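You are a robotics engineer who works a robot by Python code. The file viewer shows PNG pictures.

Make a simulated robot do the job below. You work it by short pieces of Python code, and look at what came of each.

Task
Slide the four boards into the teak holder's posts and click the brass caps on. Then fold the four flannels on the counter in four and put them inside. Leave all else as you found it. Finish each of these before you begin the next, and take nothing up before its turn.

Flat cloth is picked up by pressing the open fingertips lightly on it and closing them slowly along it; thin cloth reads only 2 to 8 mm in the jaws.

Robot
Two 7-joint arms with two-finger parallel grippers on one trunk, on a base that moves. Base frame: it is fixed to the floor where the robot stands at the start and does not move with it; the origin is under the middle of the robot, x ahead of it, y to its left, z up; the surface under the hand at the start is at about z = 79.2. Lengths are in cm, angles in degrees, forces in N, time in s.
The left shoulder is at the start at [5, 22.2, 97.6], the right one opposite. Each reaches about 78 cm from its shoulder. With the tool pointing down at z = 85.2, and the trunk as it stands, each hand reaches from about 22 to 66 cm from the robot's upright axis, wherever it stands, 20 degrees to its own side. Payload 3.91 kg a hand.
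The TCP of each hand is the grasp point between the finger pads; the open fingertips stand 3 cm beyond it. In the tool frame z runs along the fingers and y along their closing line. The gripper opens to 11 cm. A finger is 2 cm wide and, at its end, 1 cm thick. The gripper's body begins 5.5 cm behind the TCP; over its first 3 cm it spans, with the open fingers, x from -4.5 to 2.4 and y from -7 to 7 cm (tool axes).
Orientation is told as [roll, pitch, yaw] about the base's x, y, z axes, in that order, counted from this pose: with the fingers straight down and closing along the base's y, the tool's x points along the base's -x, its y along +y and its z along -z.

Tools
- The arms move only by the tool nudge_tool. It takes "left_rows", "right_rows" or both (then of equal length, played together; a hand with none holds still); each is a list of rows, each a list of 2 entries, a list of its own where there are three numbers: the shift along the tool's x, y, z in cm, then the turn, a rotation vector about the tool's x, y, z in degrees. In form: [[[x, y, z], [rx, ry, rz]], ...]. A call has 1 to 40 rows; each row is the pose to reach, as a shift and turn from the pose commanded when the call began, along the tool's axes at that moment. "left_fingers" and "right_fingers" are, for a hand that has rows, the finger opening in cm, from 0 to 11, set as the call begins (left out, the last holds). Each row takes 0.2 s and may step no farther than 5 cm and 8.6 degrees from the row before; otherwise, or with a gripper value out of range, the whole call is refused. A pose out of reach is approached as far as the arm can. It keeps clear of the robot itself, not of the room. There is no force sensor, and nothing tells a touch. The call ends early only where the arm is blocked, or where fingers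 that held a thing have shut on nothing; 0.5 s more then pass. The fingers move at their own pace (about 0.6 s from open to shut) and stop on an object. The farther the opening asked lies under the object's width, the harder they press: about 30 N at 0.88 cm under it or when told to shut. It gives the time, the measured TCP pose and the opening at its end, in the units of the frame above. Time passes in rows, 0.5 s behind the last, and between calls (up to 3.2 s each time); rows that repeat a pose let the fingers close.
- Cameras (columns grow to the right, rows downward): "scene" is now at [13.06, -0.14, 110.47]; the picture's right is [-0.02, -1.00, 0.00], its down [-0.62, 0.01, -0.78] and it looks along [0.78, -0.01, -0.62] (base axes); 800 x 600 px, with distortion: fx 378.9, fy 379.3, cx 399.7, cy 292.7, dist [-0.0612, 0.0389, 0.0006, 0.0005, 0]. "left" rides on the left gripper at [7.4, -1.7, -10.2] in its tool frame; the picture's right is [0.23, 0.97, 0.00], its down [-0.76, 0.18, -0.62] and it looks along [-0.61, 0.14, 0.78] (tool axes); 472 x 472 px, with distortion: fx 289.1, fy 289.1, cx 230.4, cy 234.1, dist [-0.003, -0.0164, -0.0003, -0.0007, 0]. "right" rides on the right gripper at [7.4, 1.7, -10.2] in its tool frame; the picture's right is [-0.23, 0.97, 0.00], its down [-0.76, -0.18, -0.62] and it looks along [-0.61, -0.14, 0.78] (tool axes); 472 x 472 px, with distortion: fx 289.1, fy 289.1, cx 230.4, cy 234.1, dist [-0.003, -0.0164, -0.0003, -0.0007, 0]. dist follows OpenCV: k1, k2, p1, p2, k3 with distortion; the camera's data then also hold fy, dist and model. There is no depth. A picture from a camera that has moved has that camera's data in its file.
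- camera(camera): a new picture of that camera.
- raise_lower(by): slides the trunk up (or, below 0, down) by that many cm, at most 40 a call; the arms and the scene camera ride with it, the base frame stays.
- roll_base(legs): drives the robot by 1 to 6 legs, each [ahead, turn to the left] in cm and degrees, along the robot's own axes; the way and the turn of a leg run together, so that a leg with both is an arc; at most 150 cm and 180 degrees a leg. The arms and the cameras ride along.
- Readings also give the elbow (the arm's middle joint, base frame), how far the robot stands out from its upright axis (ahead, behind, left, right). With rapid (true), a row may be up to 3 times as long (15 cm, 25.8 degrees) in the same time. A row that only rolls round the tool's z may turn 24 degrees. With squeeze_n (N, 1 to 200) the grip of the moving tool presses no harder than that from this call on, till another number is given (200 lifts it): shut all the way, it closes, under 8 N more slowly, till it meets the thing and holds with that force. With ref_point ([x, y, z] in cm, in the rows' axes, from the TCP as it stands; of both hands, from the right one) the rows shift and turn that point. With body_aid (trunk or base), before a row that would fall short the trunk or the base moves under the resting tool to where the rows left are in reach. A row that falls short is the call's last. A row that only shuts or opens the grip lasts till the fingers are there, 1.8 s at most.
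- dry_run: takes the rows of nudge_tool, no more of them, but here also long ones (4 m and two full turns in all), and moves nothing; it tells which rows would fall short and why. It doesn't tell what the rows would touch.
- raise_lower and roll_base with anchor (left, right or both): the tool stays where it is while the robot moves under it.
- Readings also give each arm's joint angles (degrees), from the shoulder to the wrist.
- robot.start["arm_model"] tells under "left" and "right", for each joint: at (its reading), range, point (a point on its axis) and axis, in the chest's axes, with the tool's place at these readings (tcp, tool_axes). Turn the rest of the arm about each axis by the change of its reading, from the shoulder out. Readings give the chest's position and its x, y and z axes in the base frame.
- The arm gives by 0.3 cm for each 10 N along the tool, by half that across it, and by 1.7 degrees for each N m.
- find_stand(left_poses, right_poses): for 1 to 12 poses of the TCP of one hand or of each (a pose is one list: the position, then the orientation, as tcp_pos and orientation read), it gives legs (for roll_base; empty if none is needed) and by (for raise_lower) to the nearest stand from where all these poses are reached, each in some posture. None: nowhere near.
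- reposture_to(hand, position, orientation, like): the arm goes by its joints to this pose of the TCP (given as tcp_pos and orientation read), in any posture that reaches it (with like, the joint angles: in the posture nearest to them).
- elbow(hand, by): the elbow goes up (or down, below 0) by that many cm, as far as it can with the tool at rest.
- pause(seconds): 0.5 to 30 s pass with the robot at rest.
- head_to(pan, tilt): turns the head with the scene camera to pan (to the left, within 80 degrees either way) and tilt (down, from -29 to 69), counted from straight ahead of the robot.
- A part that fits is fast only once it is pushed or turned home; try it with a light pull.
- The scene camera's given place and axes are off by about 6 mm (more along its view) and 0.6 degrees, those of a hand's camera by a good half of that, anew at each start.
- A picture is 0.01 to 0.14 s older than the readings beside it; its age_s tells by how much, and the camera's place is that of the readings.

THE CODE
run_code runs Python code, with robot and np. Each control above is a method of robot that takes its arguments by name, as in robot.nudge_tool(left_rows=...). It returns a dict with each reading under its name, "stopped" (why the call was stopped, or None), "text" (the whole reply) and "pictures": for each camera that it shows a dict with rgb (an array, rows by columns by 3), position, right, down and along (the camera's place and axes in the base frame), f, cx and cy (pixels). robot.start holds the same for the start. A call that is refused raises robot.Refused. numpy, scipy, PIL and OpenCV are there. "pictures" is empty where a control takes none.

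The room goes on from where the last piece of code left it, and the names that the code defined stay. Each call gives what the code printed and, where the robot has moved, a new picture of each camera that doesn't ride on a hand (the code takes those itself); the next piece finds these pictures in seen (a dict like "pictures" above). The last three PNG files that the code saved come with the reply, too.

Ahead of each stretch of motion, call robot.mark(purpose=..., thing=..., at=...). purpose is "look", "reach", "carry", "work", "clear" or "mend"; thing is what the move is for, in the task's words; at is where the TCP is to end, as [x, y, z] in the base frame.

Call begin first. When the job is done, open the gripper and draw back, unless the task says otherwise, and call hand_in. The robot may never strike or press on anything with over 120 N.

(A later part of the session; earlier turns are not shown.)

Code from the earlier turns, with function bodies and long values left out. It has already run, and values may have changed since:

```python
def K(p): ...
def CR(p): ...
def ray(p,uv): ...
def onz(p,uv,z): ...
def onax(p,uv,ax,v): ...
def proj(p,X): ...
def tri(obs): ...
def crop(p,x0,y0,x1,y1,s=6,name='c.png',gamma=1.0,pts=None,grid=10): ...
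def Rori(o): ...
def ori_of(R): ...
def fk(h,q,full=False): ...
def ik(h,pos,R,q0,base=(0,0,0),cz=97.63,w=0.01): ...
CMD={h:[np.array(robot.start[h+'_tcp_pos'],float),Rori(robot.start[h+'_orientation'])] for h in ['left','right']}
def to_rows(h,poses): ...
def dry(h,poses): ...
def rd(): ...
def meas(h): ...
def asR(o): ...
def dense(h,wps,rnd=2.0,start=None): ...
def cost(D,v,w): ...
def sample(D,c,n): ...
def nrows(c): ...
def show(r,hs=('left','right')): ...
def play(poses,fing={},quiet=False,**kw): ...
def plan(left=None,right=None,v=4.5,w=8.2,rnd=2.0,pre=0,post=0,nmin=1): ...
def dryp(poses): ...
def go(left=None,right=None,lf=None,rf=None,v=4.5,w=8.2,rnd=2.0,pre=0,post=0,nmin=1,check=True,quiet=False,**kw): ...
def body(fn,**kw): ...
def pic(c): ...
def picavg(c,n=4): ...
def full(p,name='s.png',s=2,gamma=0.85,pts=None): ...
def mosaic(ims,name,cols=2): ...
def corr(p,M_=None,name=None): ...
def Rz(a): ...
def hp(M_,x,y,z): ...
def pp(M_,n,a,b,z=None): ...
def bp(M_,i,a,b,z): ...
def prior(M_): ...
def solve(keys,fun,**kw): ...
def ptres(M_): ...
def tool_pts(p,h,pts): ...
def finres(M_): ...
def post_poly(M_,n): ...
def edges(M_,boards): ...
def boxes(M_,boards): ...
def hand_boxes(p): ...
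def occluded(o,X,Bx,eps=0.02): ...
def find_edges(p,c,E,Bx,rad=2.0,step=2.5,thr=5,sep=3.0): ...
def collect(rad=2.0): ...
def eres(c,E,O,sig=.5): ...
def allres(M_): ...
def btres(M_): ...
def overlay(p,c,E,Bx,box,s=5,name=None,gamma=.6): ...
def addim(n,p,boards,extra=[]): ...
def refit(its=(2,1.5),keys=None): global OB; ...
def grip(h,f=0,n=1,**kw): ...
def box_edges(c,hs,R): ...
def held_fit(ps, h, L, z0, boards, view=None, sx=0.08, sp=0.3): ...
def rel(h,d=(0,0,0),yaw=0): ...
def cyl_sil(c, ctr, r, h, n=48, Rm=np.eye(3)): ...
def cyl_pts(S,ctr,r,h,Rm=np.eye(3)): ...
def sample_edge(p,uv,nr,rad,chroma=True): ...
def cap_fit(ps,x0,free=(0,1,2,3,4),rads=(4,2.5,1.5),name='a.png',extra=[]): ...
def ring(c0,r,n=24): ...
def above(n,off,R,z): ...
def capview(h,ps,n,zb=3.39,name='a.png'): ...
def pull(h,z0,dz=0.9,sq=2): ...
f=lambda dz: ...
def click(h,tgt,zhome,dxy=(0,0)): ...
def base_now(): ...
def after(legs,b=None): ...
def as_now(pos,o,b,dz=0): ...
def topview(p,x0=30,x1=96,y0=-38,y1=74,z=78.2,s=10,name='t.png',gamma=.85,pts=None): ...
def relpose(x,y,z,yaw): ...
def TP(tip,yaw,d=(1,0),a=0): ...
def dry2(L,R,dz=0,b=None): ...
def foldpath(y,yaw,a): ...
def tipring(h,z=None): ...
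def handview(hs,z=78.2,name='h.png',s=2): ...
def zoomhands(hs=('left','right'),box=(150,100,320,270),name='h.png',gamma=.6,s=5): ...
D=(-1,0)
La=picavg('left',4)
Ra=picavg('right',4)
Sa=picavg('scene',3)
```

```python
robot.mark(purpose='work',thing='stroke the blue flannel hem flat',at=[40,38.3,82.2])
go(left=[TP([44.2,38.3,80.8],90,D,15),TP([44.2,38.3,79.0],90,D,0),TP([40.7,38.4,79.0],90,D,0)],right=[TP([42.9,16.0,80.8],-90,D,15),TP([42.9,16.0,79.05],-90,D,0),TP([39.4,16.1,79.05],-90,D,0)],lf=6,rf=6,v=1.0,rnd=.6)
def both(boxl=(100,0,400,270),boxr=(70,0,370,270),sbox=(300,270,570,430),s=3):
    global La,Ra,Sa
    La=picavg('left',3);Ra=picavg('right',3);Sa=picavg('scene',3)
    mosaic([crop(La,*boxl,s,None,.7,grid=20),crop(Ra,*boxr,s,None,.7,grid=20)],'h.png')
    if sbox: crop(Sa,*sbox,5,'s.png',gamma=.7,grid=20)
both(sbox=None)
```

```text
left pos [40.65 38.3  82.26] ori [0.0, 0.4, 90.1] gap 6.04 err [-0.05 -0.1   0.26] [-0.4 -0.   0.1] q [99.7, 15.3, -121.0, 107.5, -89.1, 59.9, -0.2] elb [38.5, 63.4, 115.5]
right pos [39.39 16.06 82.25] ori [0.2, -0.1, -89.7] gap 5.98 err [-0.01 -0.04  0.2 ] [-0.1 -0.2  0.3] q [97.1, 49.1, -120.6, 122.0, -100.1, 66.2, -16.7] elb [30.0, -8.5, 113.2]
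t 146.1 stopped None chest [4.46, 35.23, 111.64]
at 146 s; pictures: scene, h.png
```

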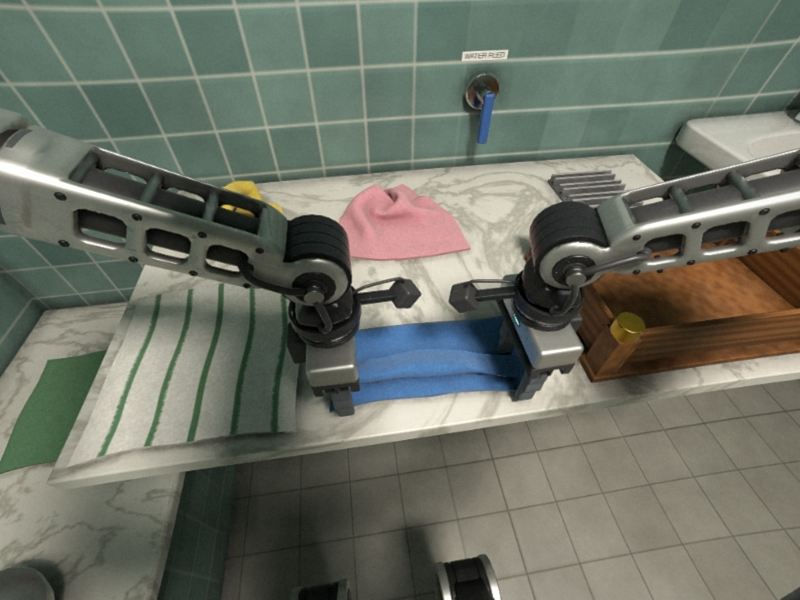

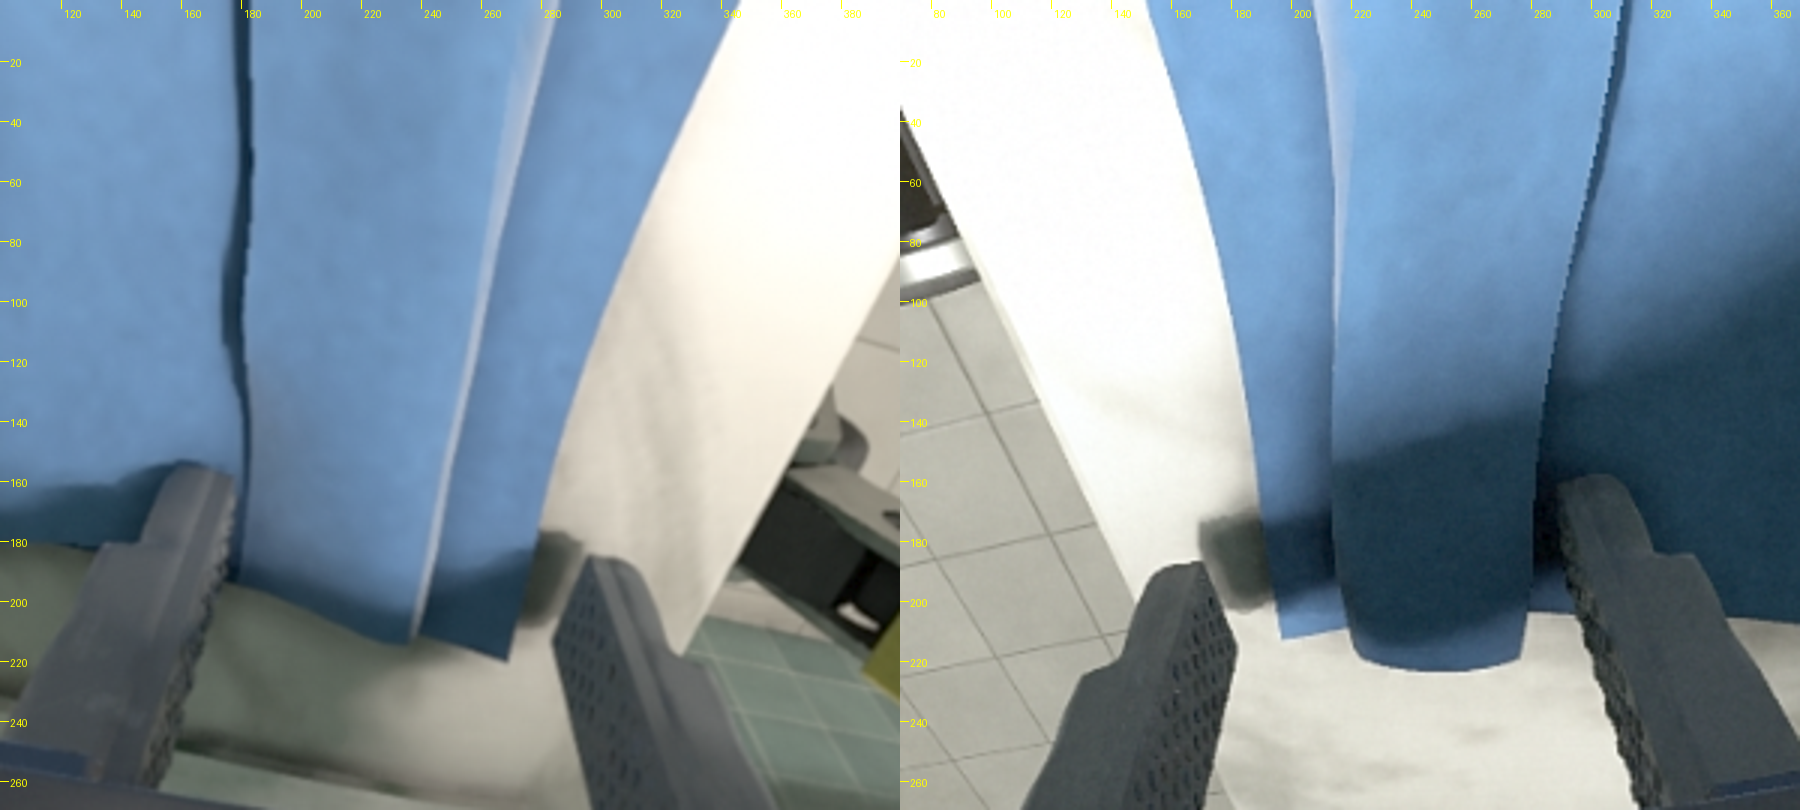

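```python
t1=topview(Sa,30,60,5,50,s=20,name=None,z=78.8)
go(left=[TP([38.5,38.4,79.3],90,D,0)],right=[TP([37.2,16.1,79.3],-90,D,0)],v=.8)
both(sbox=None)
mosaic([t1,topview(Sa,30,60,5,50,s=20,name=None,z=78.8)],'t.png')
```

```text
left pos [38.49 38.36 82.59] ori [0.0, 0.4, 90.2] gap 6.04 err [-0.01 -0.04  0.29] [-0.4 -0.   0.2] q [100.5, 15.5, -121.0, 112.2, -90.9, 59.8, 4.7] elb [38.5, 63.5, 115.9]
right pos [37.23 15.99 82.48] ori [0.2, -0.1, -89.7] gap 5.98 err [ 0.03 -0.11  0.18] [-0.1 -0.2  0.3] q [97.2, 51.0, -121.1, 126.9, -102.5, 67.1, -13.3] elb [29.2, -9.2, 113.1]
t 147.2 stopped None chest [4.47, 35.23, 111.64]
at 147 s; pictures: scene, h.png, t.png
```

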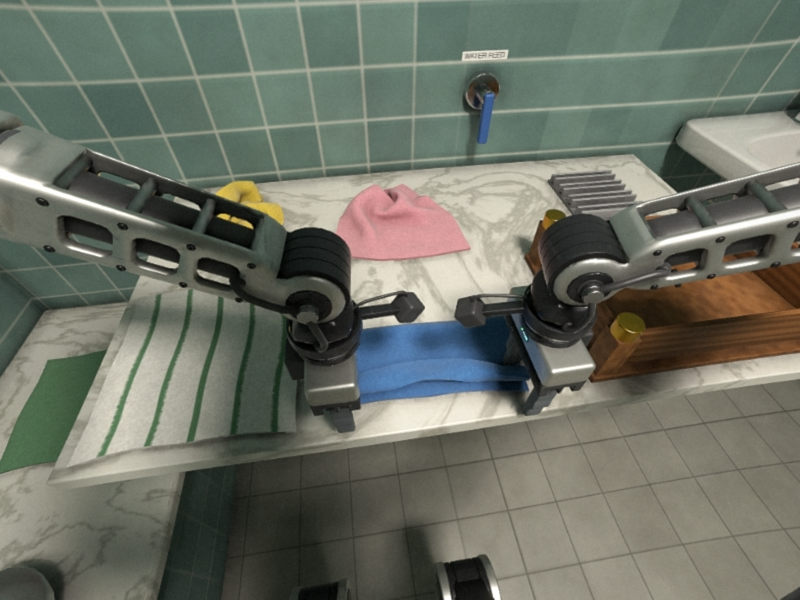

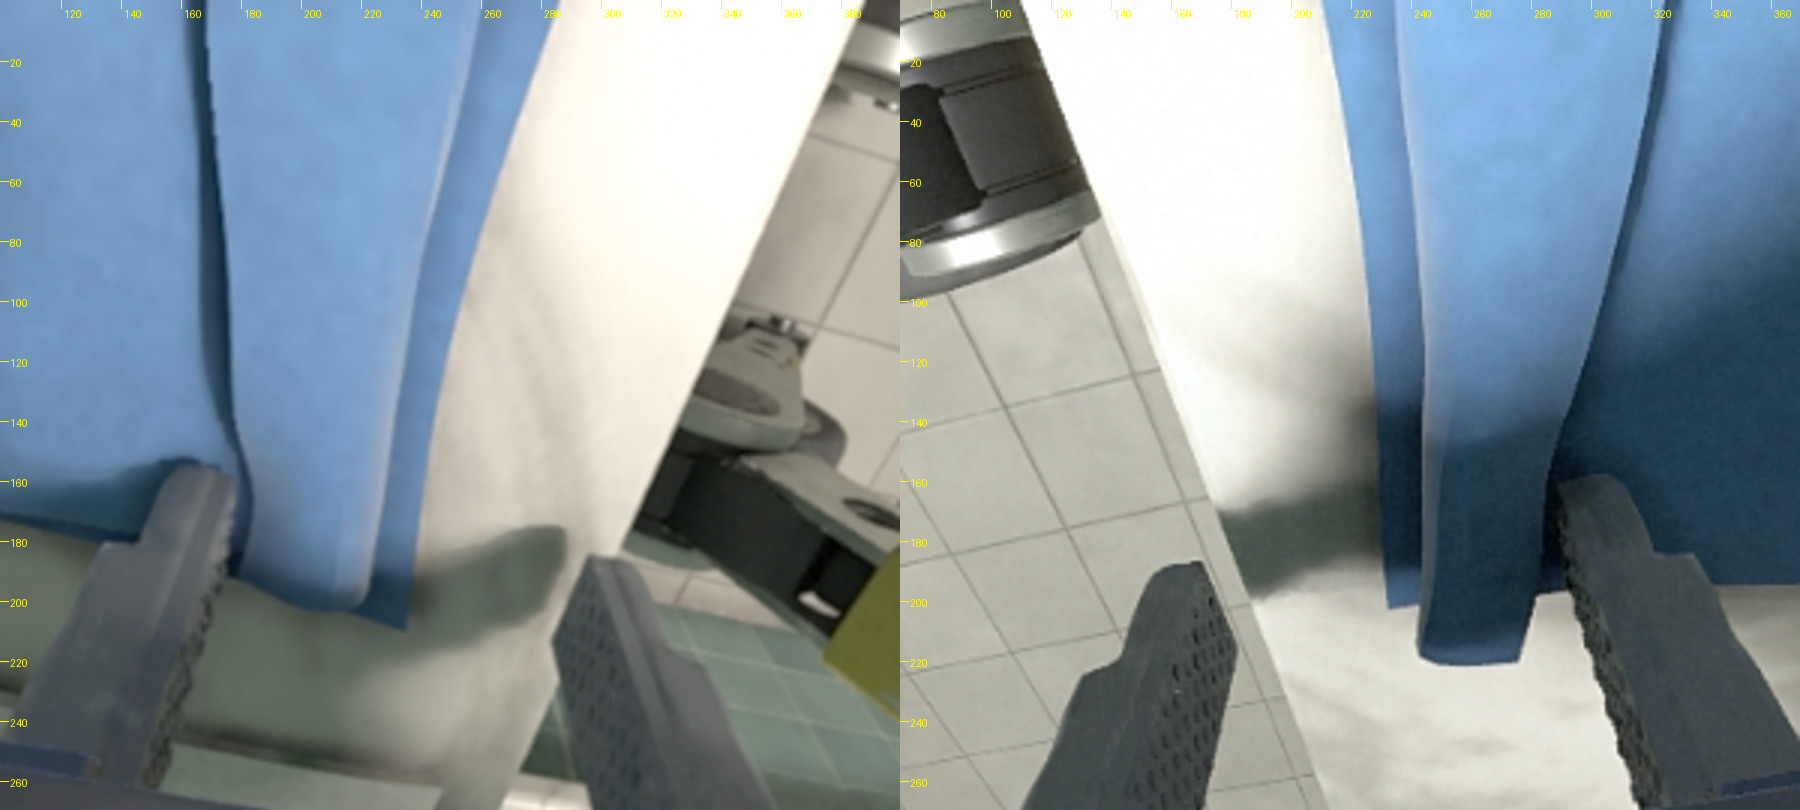

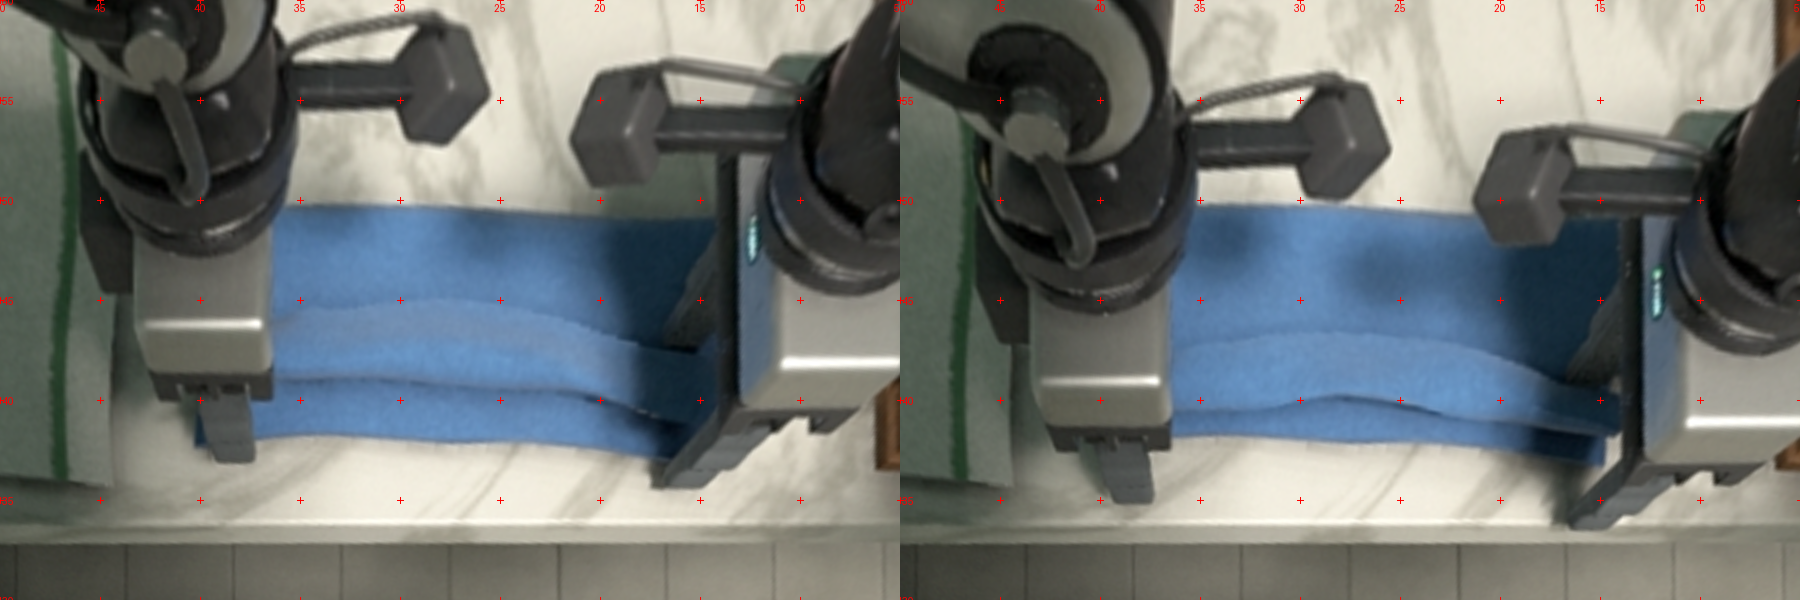

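```python
go(left=[TP([35.5,38.4,79.3],90,D,0)],right=[TP([34.4,16.1,79.3],-90,D,0)],v=.9)
both(sbox=None)
topview(Sa,28,60,5,50,s=20,name='t.png',z=78.8)
```

```text
left pos [35.45 38.38 82.59] ori [0.1, 0.4, 90.1] gap 6.04 err [-0.05 -0.02  0.29] [-0.4  0.1  0.1] q [100.7, 15.0, -121.2, 118.0, -94.0, 59.8, 11.7] elb [38.5, 63.3, 116.1]
right pos [34.42 15.99 82.49] ori [0.2, -0.1, -89.8] gap 5.98 err [ 0.02 -0.11  0.19] [-0.1 -0.2  0.2] q [96.6, 53.0, -121.9, 132.7, -106.0, 68.0, -8.8] elb [28.5, -9.9, 112.8]
t 148.6 stopped None chest [4.46, 35.23, 111.64]
at 149 s; pictures: scene, h.png, t.png
```

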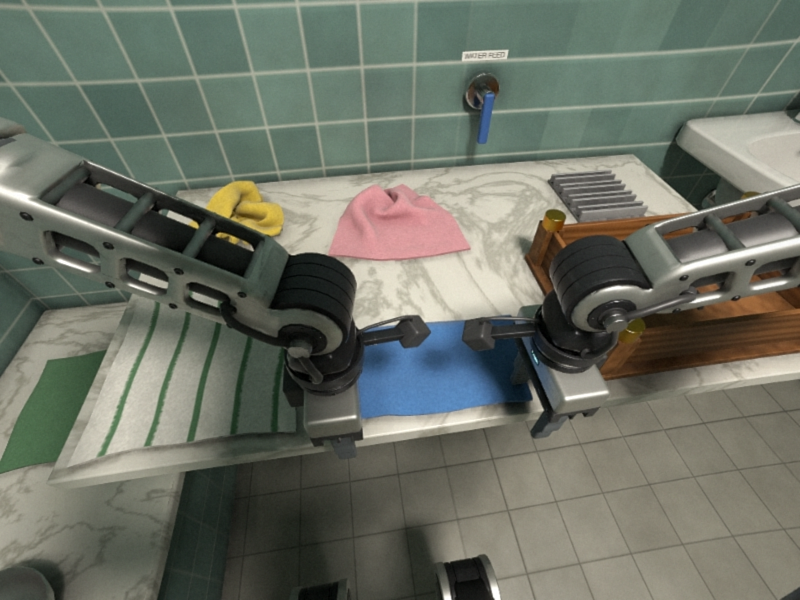

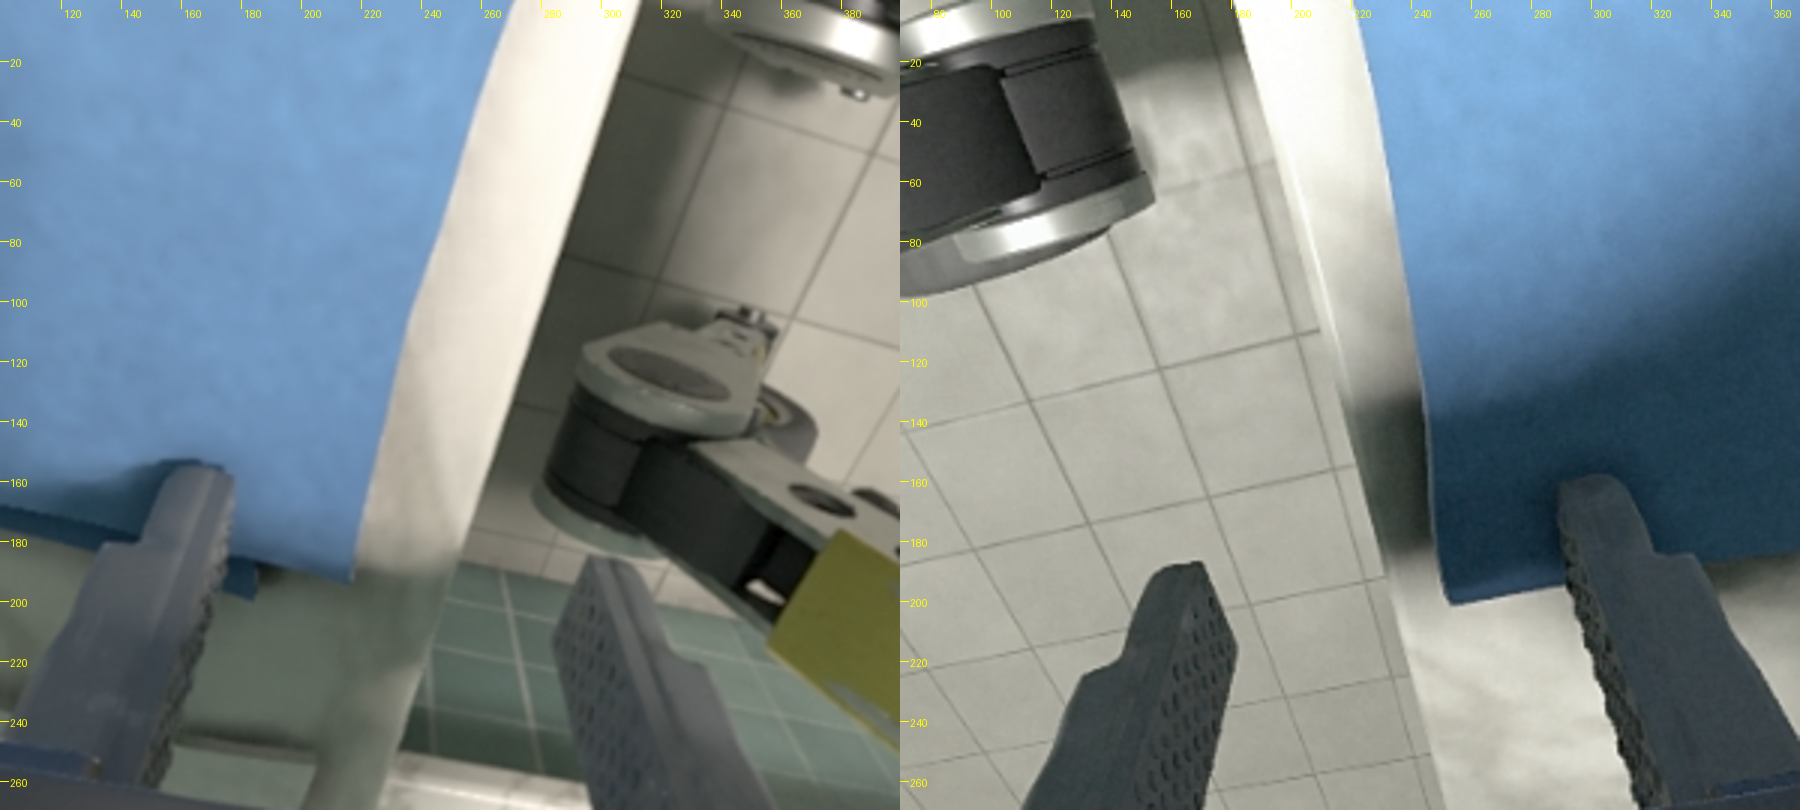

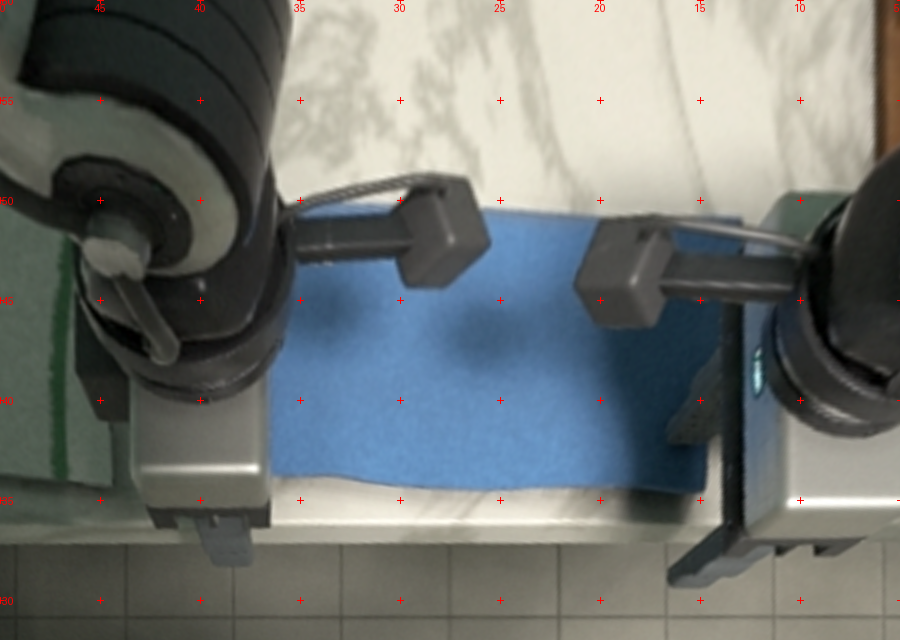

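```python
robot.mark(purpose='reach',thing='blue flannel, left end of the strip',at=[43.3,38,81.6])
go(left=[TP([36,39,84],90),TP([46,58,90],90),TP([52,67,90],90)],right=[TP([35.5,17,85],-95),TP([43.3,36,86],-172),TP([43.3,37.8,83],-180)],rf=4.5,lf=4,rnd=3)
Sa=picavg('scene',3);Ra=picavg('right',3)
mosaic([topview(Sa,30,56,8,48,s=20,name=None,z=78.6),topview(Ra,30,56,8,48,s=20,name=None,z=78.6,pts=tipring('right'))],'t.png')
```

```text
left pos [51.98 67.03 93.14] ori [0.1, 0.5, 90.1] gap 4.03 err [-0.02  0.03  0.14] [-0.5  0.1  0.1] q [113.4, 54.7, -122.2, 92.0, -76.3, 77.1, -57.6] elb [27.2, 80.6, 118.1]
right pos [43.21 37.77 86.14] ori [-0.1, -0.1, -179.9] gap 4.49 err [-0.09 -0.03  0.14] [0.1 0.1 0.1] q [95.5, 8.0, -108.4, 95.1, -85.8, 72.0, 85.1] elb [39.0, 10.6, 113.9]
t 151.9 stopped None chest [4.46, 35.23, 111.66]
at 152 s; pictures: scene, t.png
```

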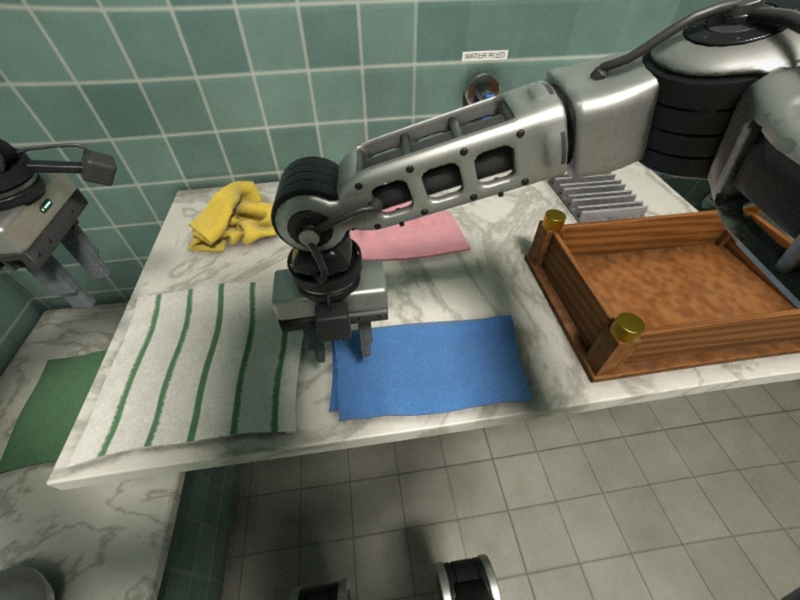

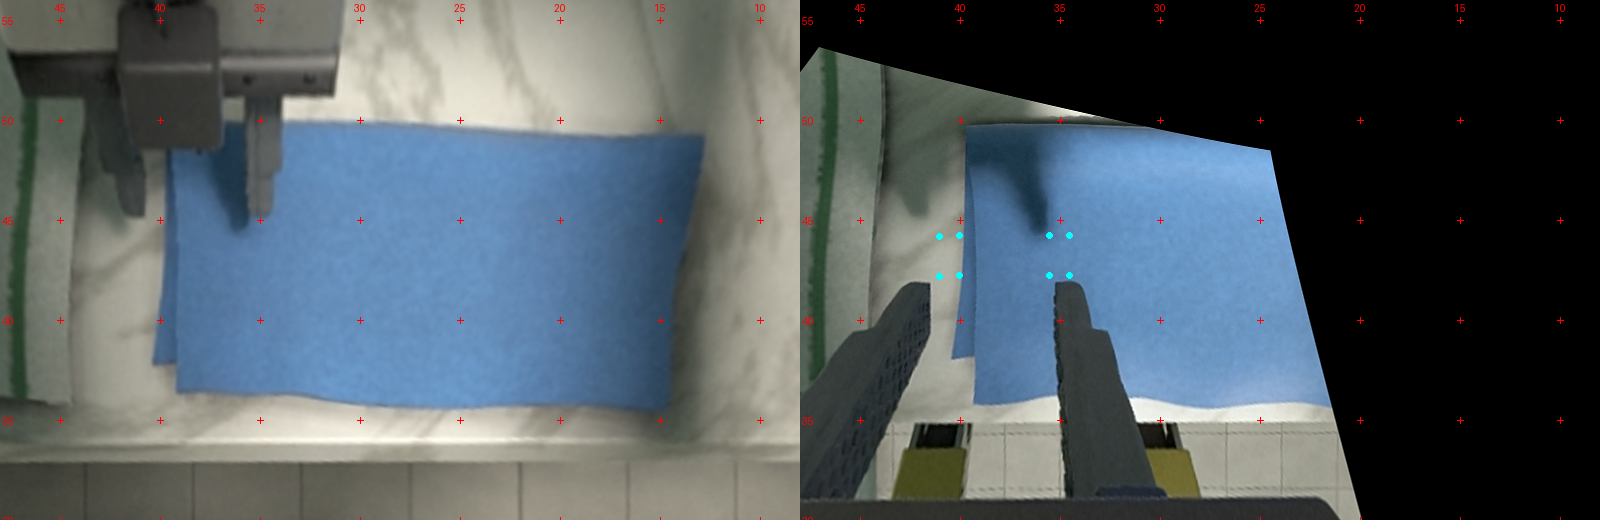

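```python
go(right=[TP([43.4,37.0,80],-180,(0,1),5),TP([43.4,37.0,78.2],-180,(0,1),5)],v=1.5,rnd=.5)
grip('right',0,squeeze_n=14)
Ra=picavg('right',3);Sa=picavg('scene',3)
mosaic([crop(Ra,100,0,370,290,3,None,.7,grid=20),crop(Sa,290,290,450,440,5,None,.7,grid=20)],'h.png')
```

```text
right pos [43.31 37.18 81.68] ori [4.8, 0.2, -180.0] gap 4.45 err [-0.09 -0.08  0.49] [ 0.2 -0.2  0. ] q [91.6, 4.2, -112.9, 90.6, -89.2, 71.9, 85.6] elb [39.2, 12.5, 111.7]
t 153.3 stopped None chest [4.42, 35.22, 111.67]
right pos [43.36 37.2  81.64] ori [5.1, 0.0, -179.8] gap 0.9 err [-0.04 -0.06  0.45] [-0.1 -0.   0.2] q [91.5, 3.9, -112.9, 90.0, -88.9, 72.3, 85.1] elb [39.2, 12.6, 111.6]
t 155.9 stopped None chest [4.42, 35.22, 111.66]
at 156 s; pictures: scene, h.png
```

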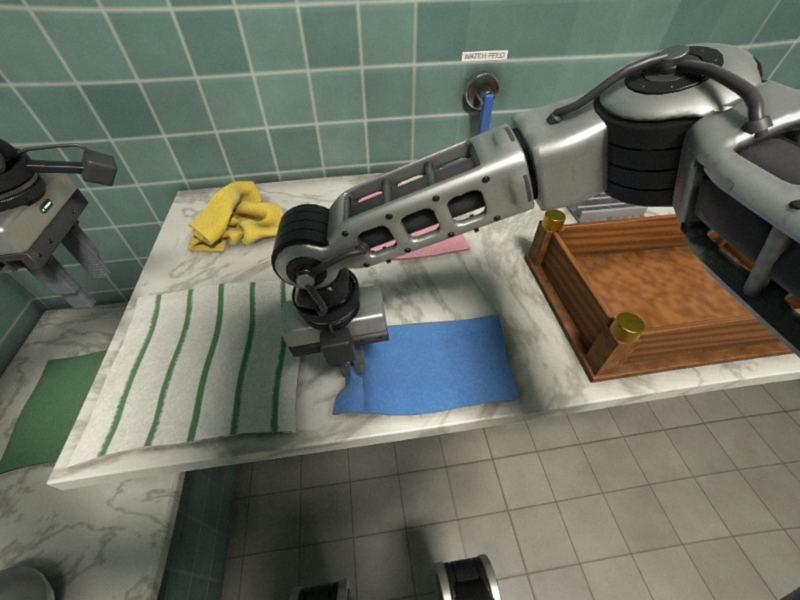

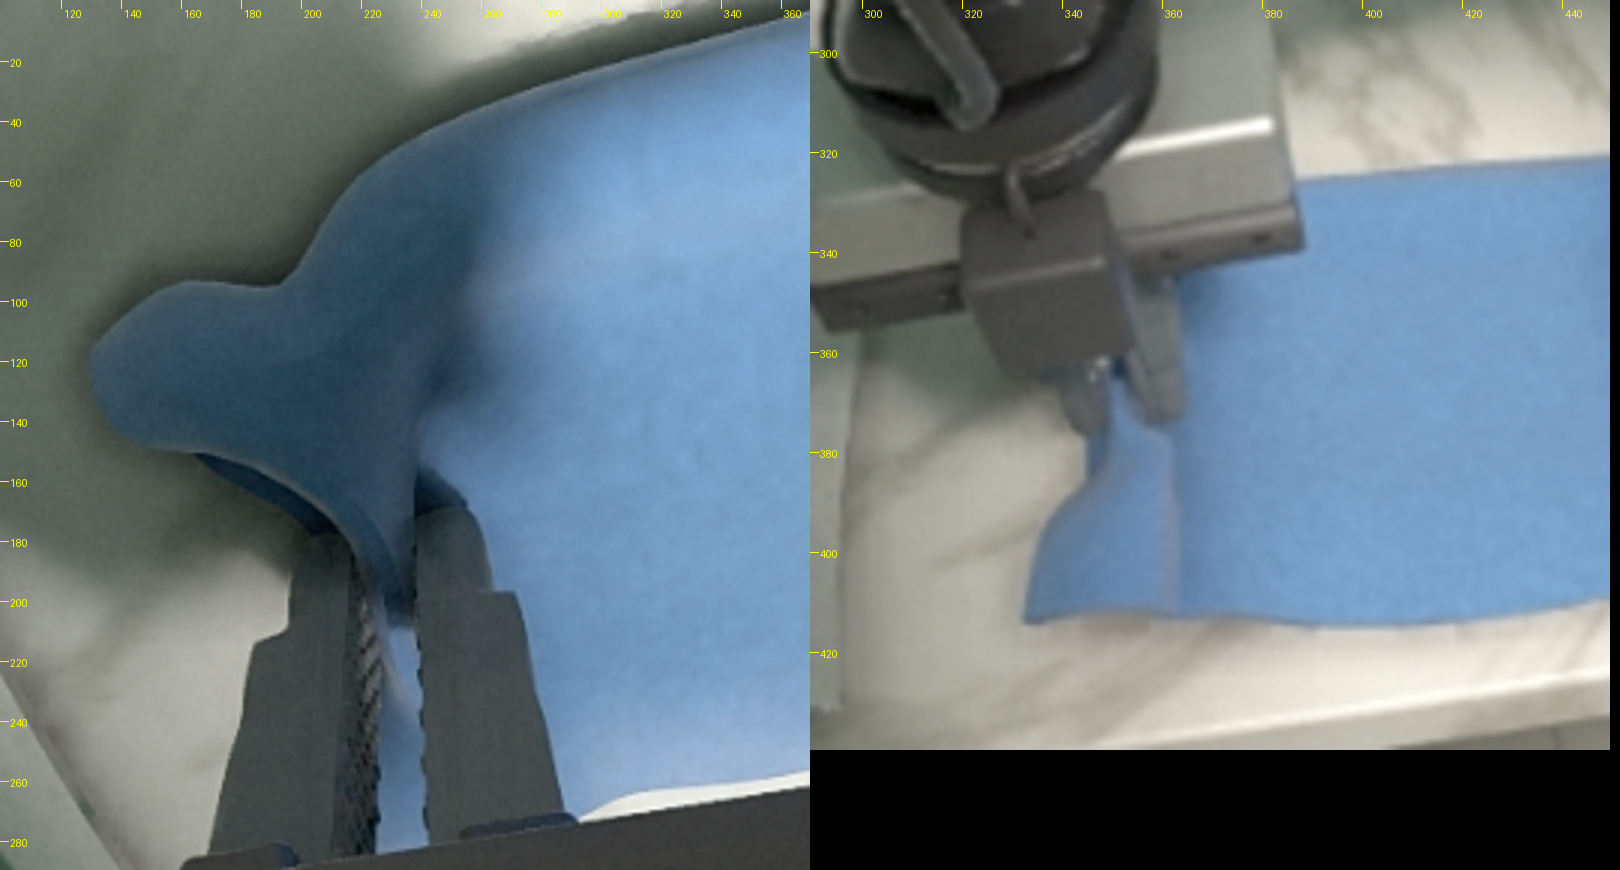

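```python
robot.mark(purpose='work',thing='fold the blue flannel in four',at=[43.4,19,83.5])
D=(0,-1)
go(right=[TP([43.4,36.5,80.5],-180,D,-2),TP([43.4,34.5,84],-180,D,6),TP([43.4,29.5,86.5],-180,D,18),TP([43.4,25.5,85.3],-180,D,27),TP([43.4,23,83],-180,D,33)],rf=0,squeeze_n=25,v=2,rnd=1.5)
Ra=picavg('right',3);Sa=picavg('scene',3)
mosaic([crop(Ra,60,0,400,290,3,None,.7,grid=20),crop(Sa,360,270,560,440,5,None,.7,grid=20)],'h.png')
mosaic([topview(Sa,30,56,8,48,s=20,name=None,z=78.8),topview(Ra,30,56,8,48,s=20,name=None,z=78.8,pts=tipring('right'))],'t.png')
```

```text
right pos [43.39 21.23 85.66] ori [-32.9, 0.3, -179.7] gap 0.7 err [-0.01 -0.14  0.14] [-0.1 -0.3  0.3] q [85.2, 57.6, -104.2, 113.3, -76.6, 48.3, 45.2] elb [26.7, -11.2, 109.7]
t 159.3 stopped None chest [4.46, 35.23, 111.65]
at 159 s; pictures: scene, t.png
```

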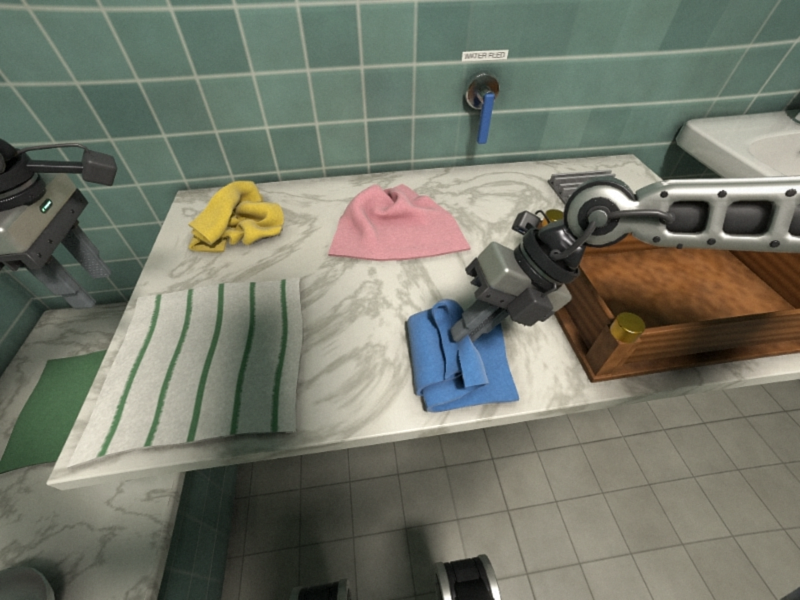

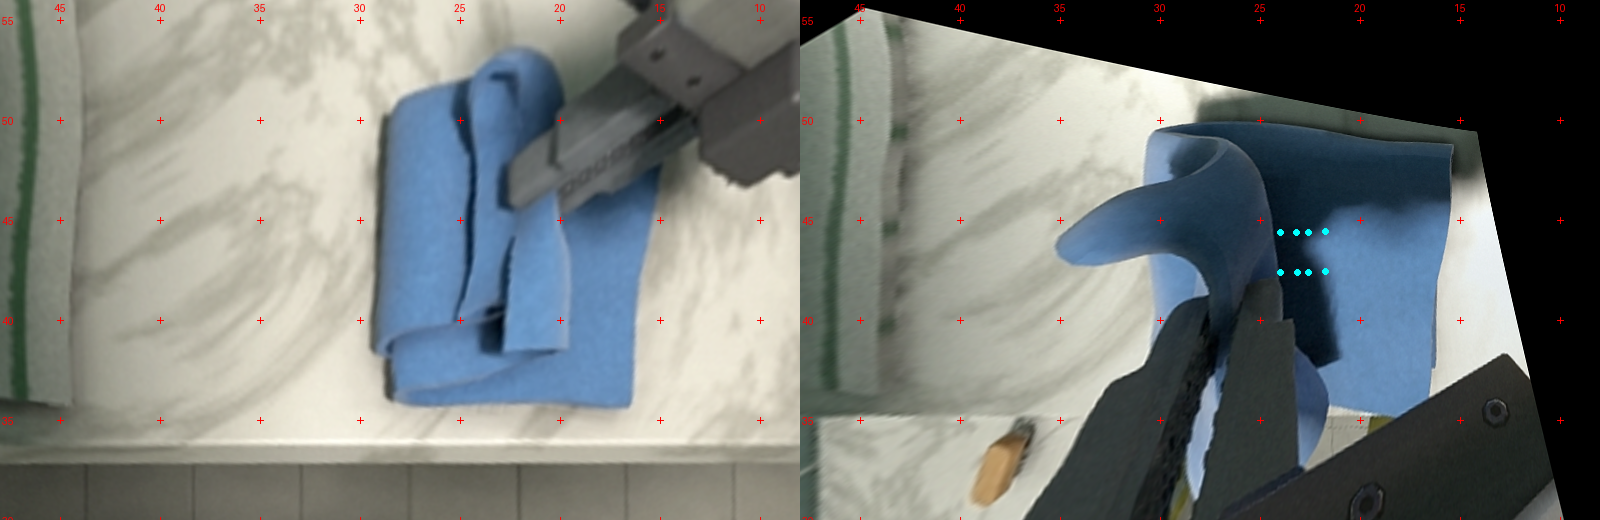

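```python
go(right=[TP([43.3,21.0,81.0],-180,D,35)],v=1)
Sa=picavg('scene',3); t1=topview(Sa,30,56,8,36,s=25,name=None,z=79)
grip('right',4,squeeze_n=200)
Ra=picavg('right',3);Sa=picavg('scene',3)
mosaic([t1,topview(Sa,30,56,8,36,s=25,name=None,z=79),crop(Ra,60,0,400,290,2,None,.7,grid=20),crop(Sa,390,300,540,430,5,None,.7,grid=20)],'t.png')
```

```text
right pos [43.32 19.21 83.63] ori [-35.1, 0.2, -179.7] gap 0.7 err [ 0.02 -0.07  0.17] [ 0.1 -0.2  0.3] q [81.1, 60.6, -103.8, 110.9, -73.3, 46.4, 36.7] elb [25.2, -12.1, 108.7]
t 160.1 stopped None chest [4.46, 35.22, 111.65]
right pos [43.33 19.23 83.66] ori [-35.0, 0.2, -179.7] gap 4.0 err [ 0.03 -0.05  0.2 ] [ 0.  -0.2  0.3] q [81.2, 60.6, -103.8, 110.9, -73.3, 46.4, 36.7] elb [25.2, -12.1, 108.7]
t 160.7 stopped None chest [4.46, 35.23, 111.65]
at 161 s; pictures: scene, t.png
```

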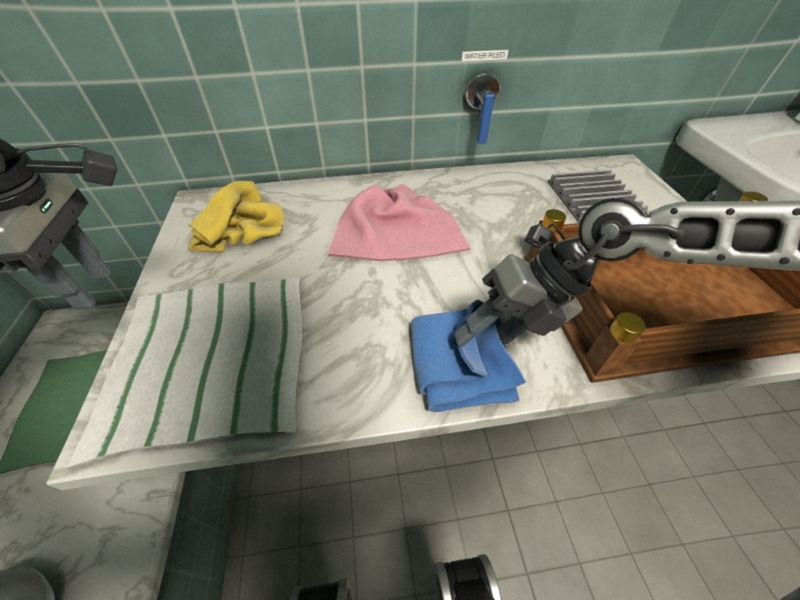

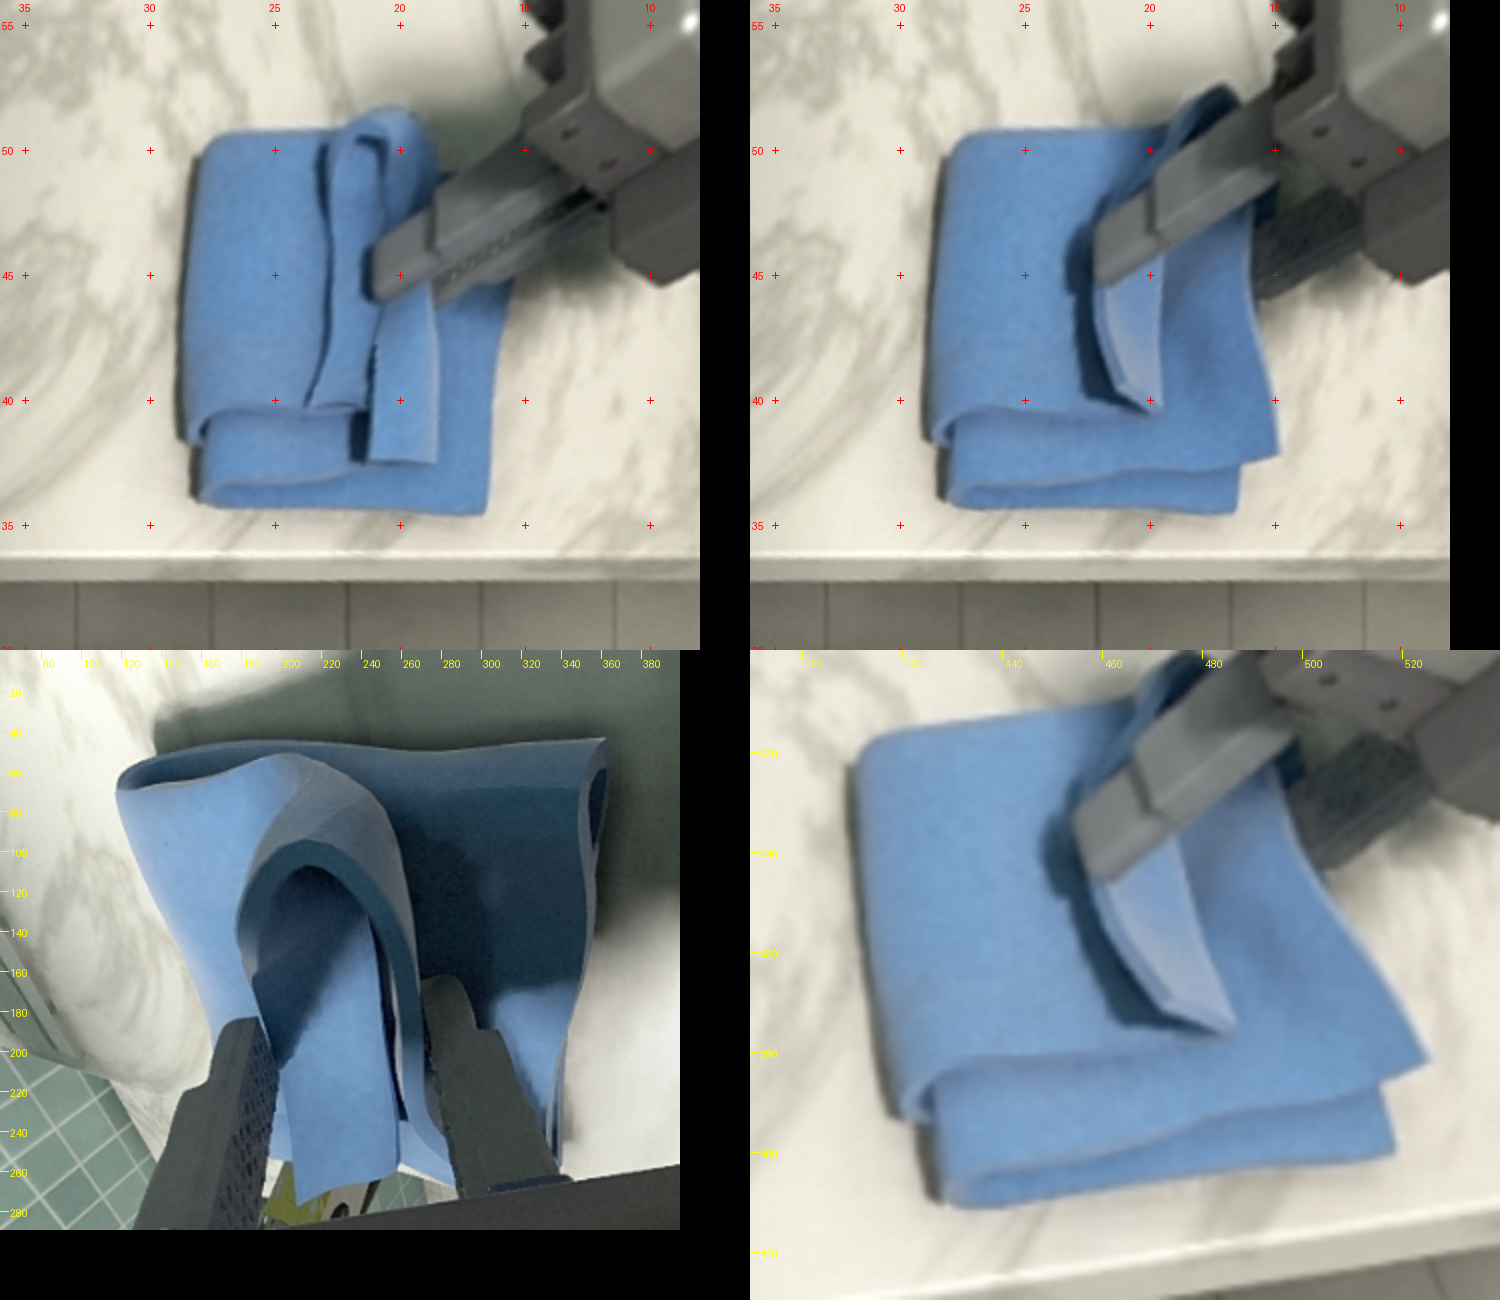

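```python
robot.mark(purpose='work',thing='stroke the blue flannel hem flat',at=[43.6,14.5,83.2])
go(right=[TP([43.6,18.5,80.4],-180,D,20),TP([43.6,15.0,80.0],-180,D,8)],v=1,rnd=1)
Ra=picavg('right',3);Sa=picavg('scene',3)
mosaic([crop(Ra,0,0,400,290,2,None,.7,grid=20),crop(Sa,390,300,560,430,5,None,.7,grid=20)],'t.png')
```

```text
right pos [43.54 14.53 83.09] ori [-7.9, 0.0, -179.8] gap 4.0 err [-0.06 -0.05  0.12] [-0.1 -0.   0.2] q [92.2, 54.7, -112.1, 113.2, -92.6, 64.1, 57.2] elb [27.9, -10.3, 111.6]
t 163.0 stopped None chest [4.46, 35.23, 111.65]
at 163 s; pictures: scene, t.png
```

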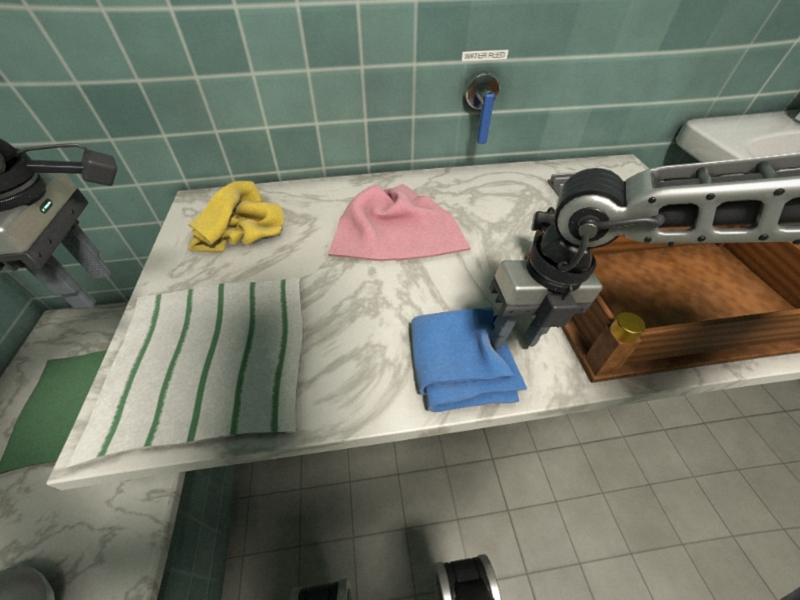

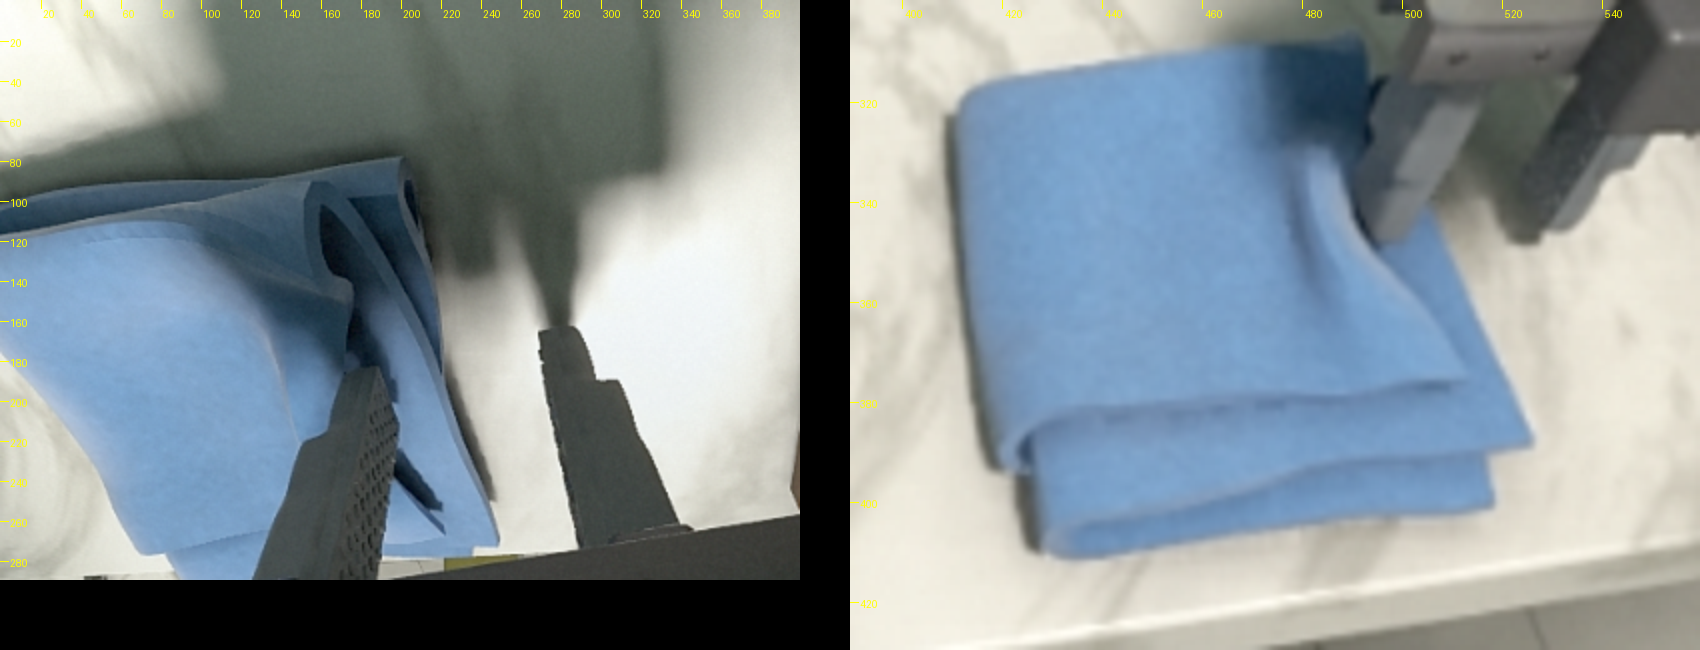

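```python
b=after([[5,8]])
def foldpath2(y,yaw): 
    return [TP([60.5,y,88],yaw),TP([60.7,y,78],yaw,(1,0),5),TP([55,y,84],yaw,(-1,0),10),TP([49,y,86],yaw,(-1,0),20),TP([43,y,80],yaw,(-1,0),35),TP([36,y,79],yaw,(-1,0),0),TP([36,y,86],yaw,(-1,0),0)]
print(b,dry2(foldpath2(68.8,90),foldpath2(46.7,-90),0,b))
robot.mark(purpose='reach',thing='striped flannel, far corners',at=[60.7,68.8,81.2])
go(right=[TP([43.6,13.2,81],-180,D,5),TP([45,15,88],-170),TP([54,36,89],-105)],left=[TP([57,62,89],82)],rf=3.6,lf=3.6,rnd=2)
Sb=picavg('scene',3)
body('roll_base',legs=[[5,8]])
Sa=picavg('scene',3)
mosaic([topview(Sb,30,66,8,36,s=20,name=None,z=79),topview(Sa,30,66,40,76,s=20,name=None,z=78.35)],'t.png')
```

```text
[ 9.45 35.55  7.67] every row is in reach
left pos [56.97 61.98 92.15] ori [0.0, 0.4, 82.1] gap 3.64 err [-0.03 -0.02  0.15] [-0.4   0.06  0.1 ] q [107.5, 41.4, -119.5, 79.3, -73.0, 75.4, -65.2] elb [32.4, 75.7, 117.8]
right pos [53.78 35.97 92.1 ] ori [0.1, -0.1, -104.7] gap 3.59 err [-0.22 -0.03  0.1 ] [-0.12 -0.07  0.3 ] q [95.8, 6.5, -100.1, 70.8, -81.5, 83.2, -12.3] elb [39.0, 11.4, 114.3]
t 165.9 stopped None chest [4.46, 35.23, 111.63]
left pos [57.88 69.21 92.18] ori [0.0, 0.4, 90.1] gap 3.64 err [-0.03 -0.02  0.15] [-0.4 -0.   0.1] q [107.5, 41.3, -119.5, 79.2, -73.0, 75.5, -65.2] elb [31.6, 79.4, 117.8]
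right pos [58.29 43.04 92.11] ori [0.1, 0.0, -96.8] gap 3.59 err [-0.21 -0.06  0.1 ] [-0.11 -0.09  0.3 ] q [95.8, 6.5, -100.1, 70.8, -81.5, 83.1, -12.2] elb [47.0, 16.7, 114.3]
t 167.3 stopped None chest [9.53, 35.49, 111.63]
[9.47, 35.04, 7.6] [0.9912, 0.1325, 0.0] [58.0, 29.0, 48.0, 30.0]
at 167 s; pictures: scene, t.png
```

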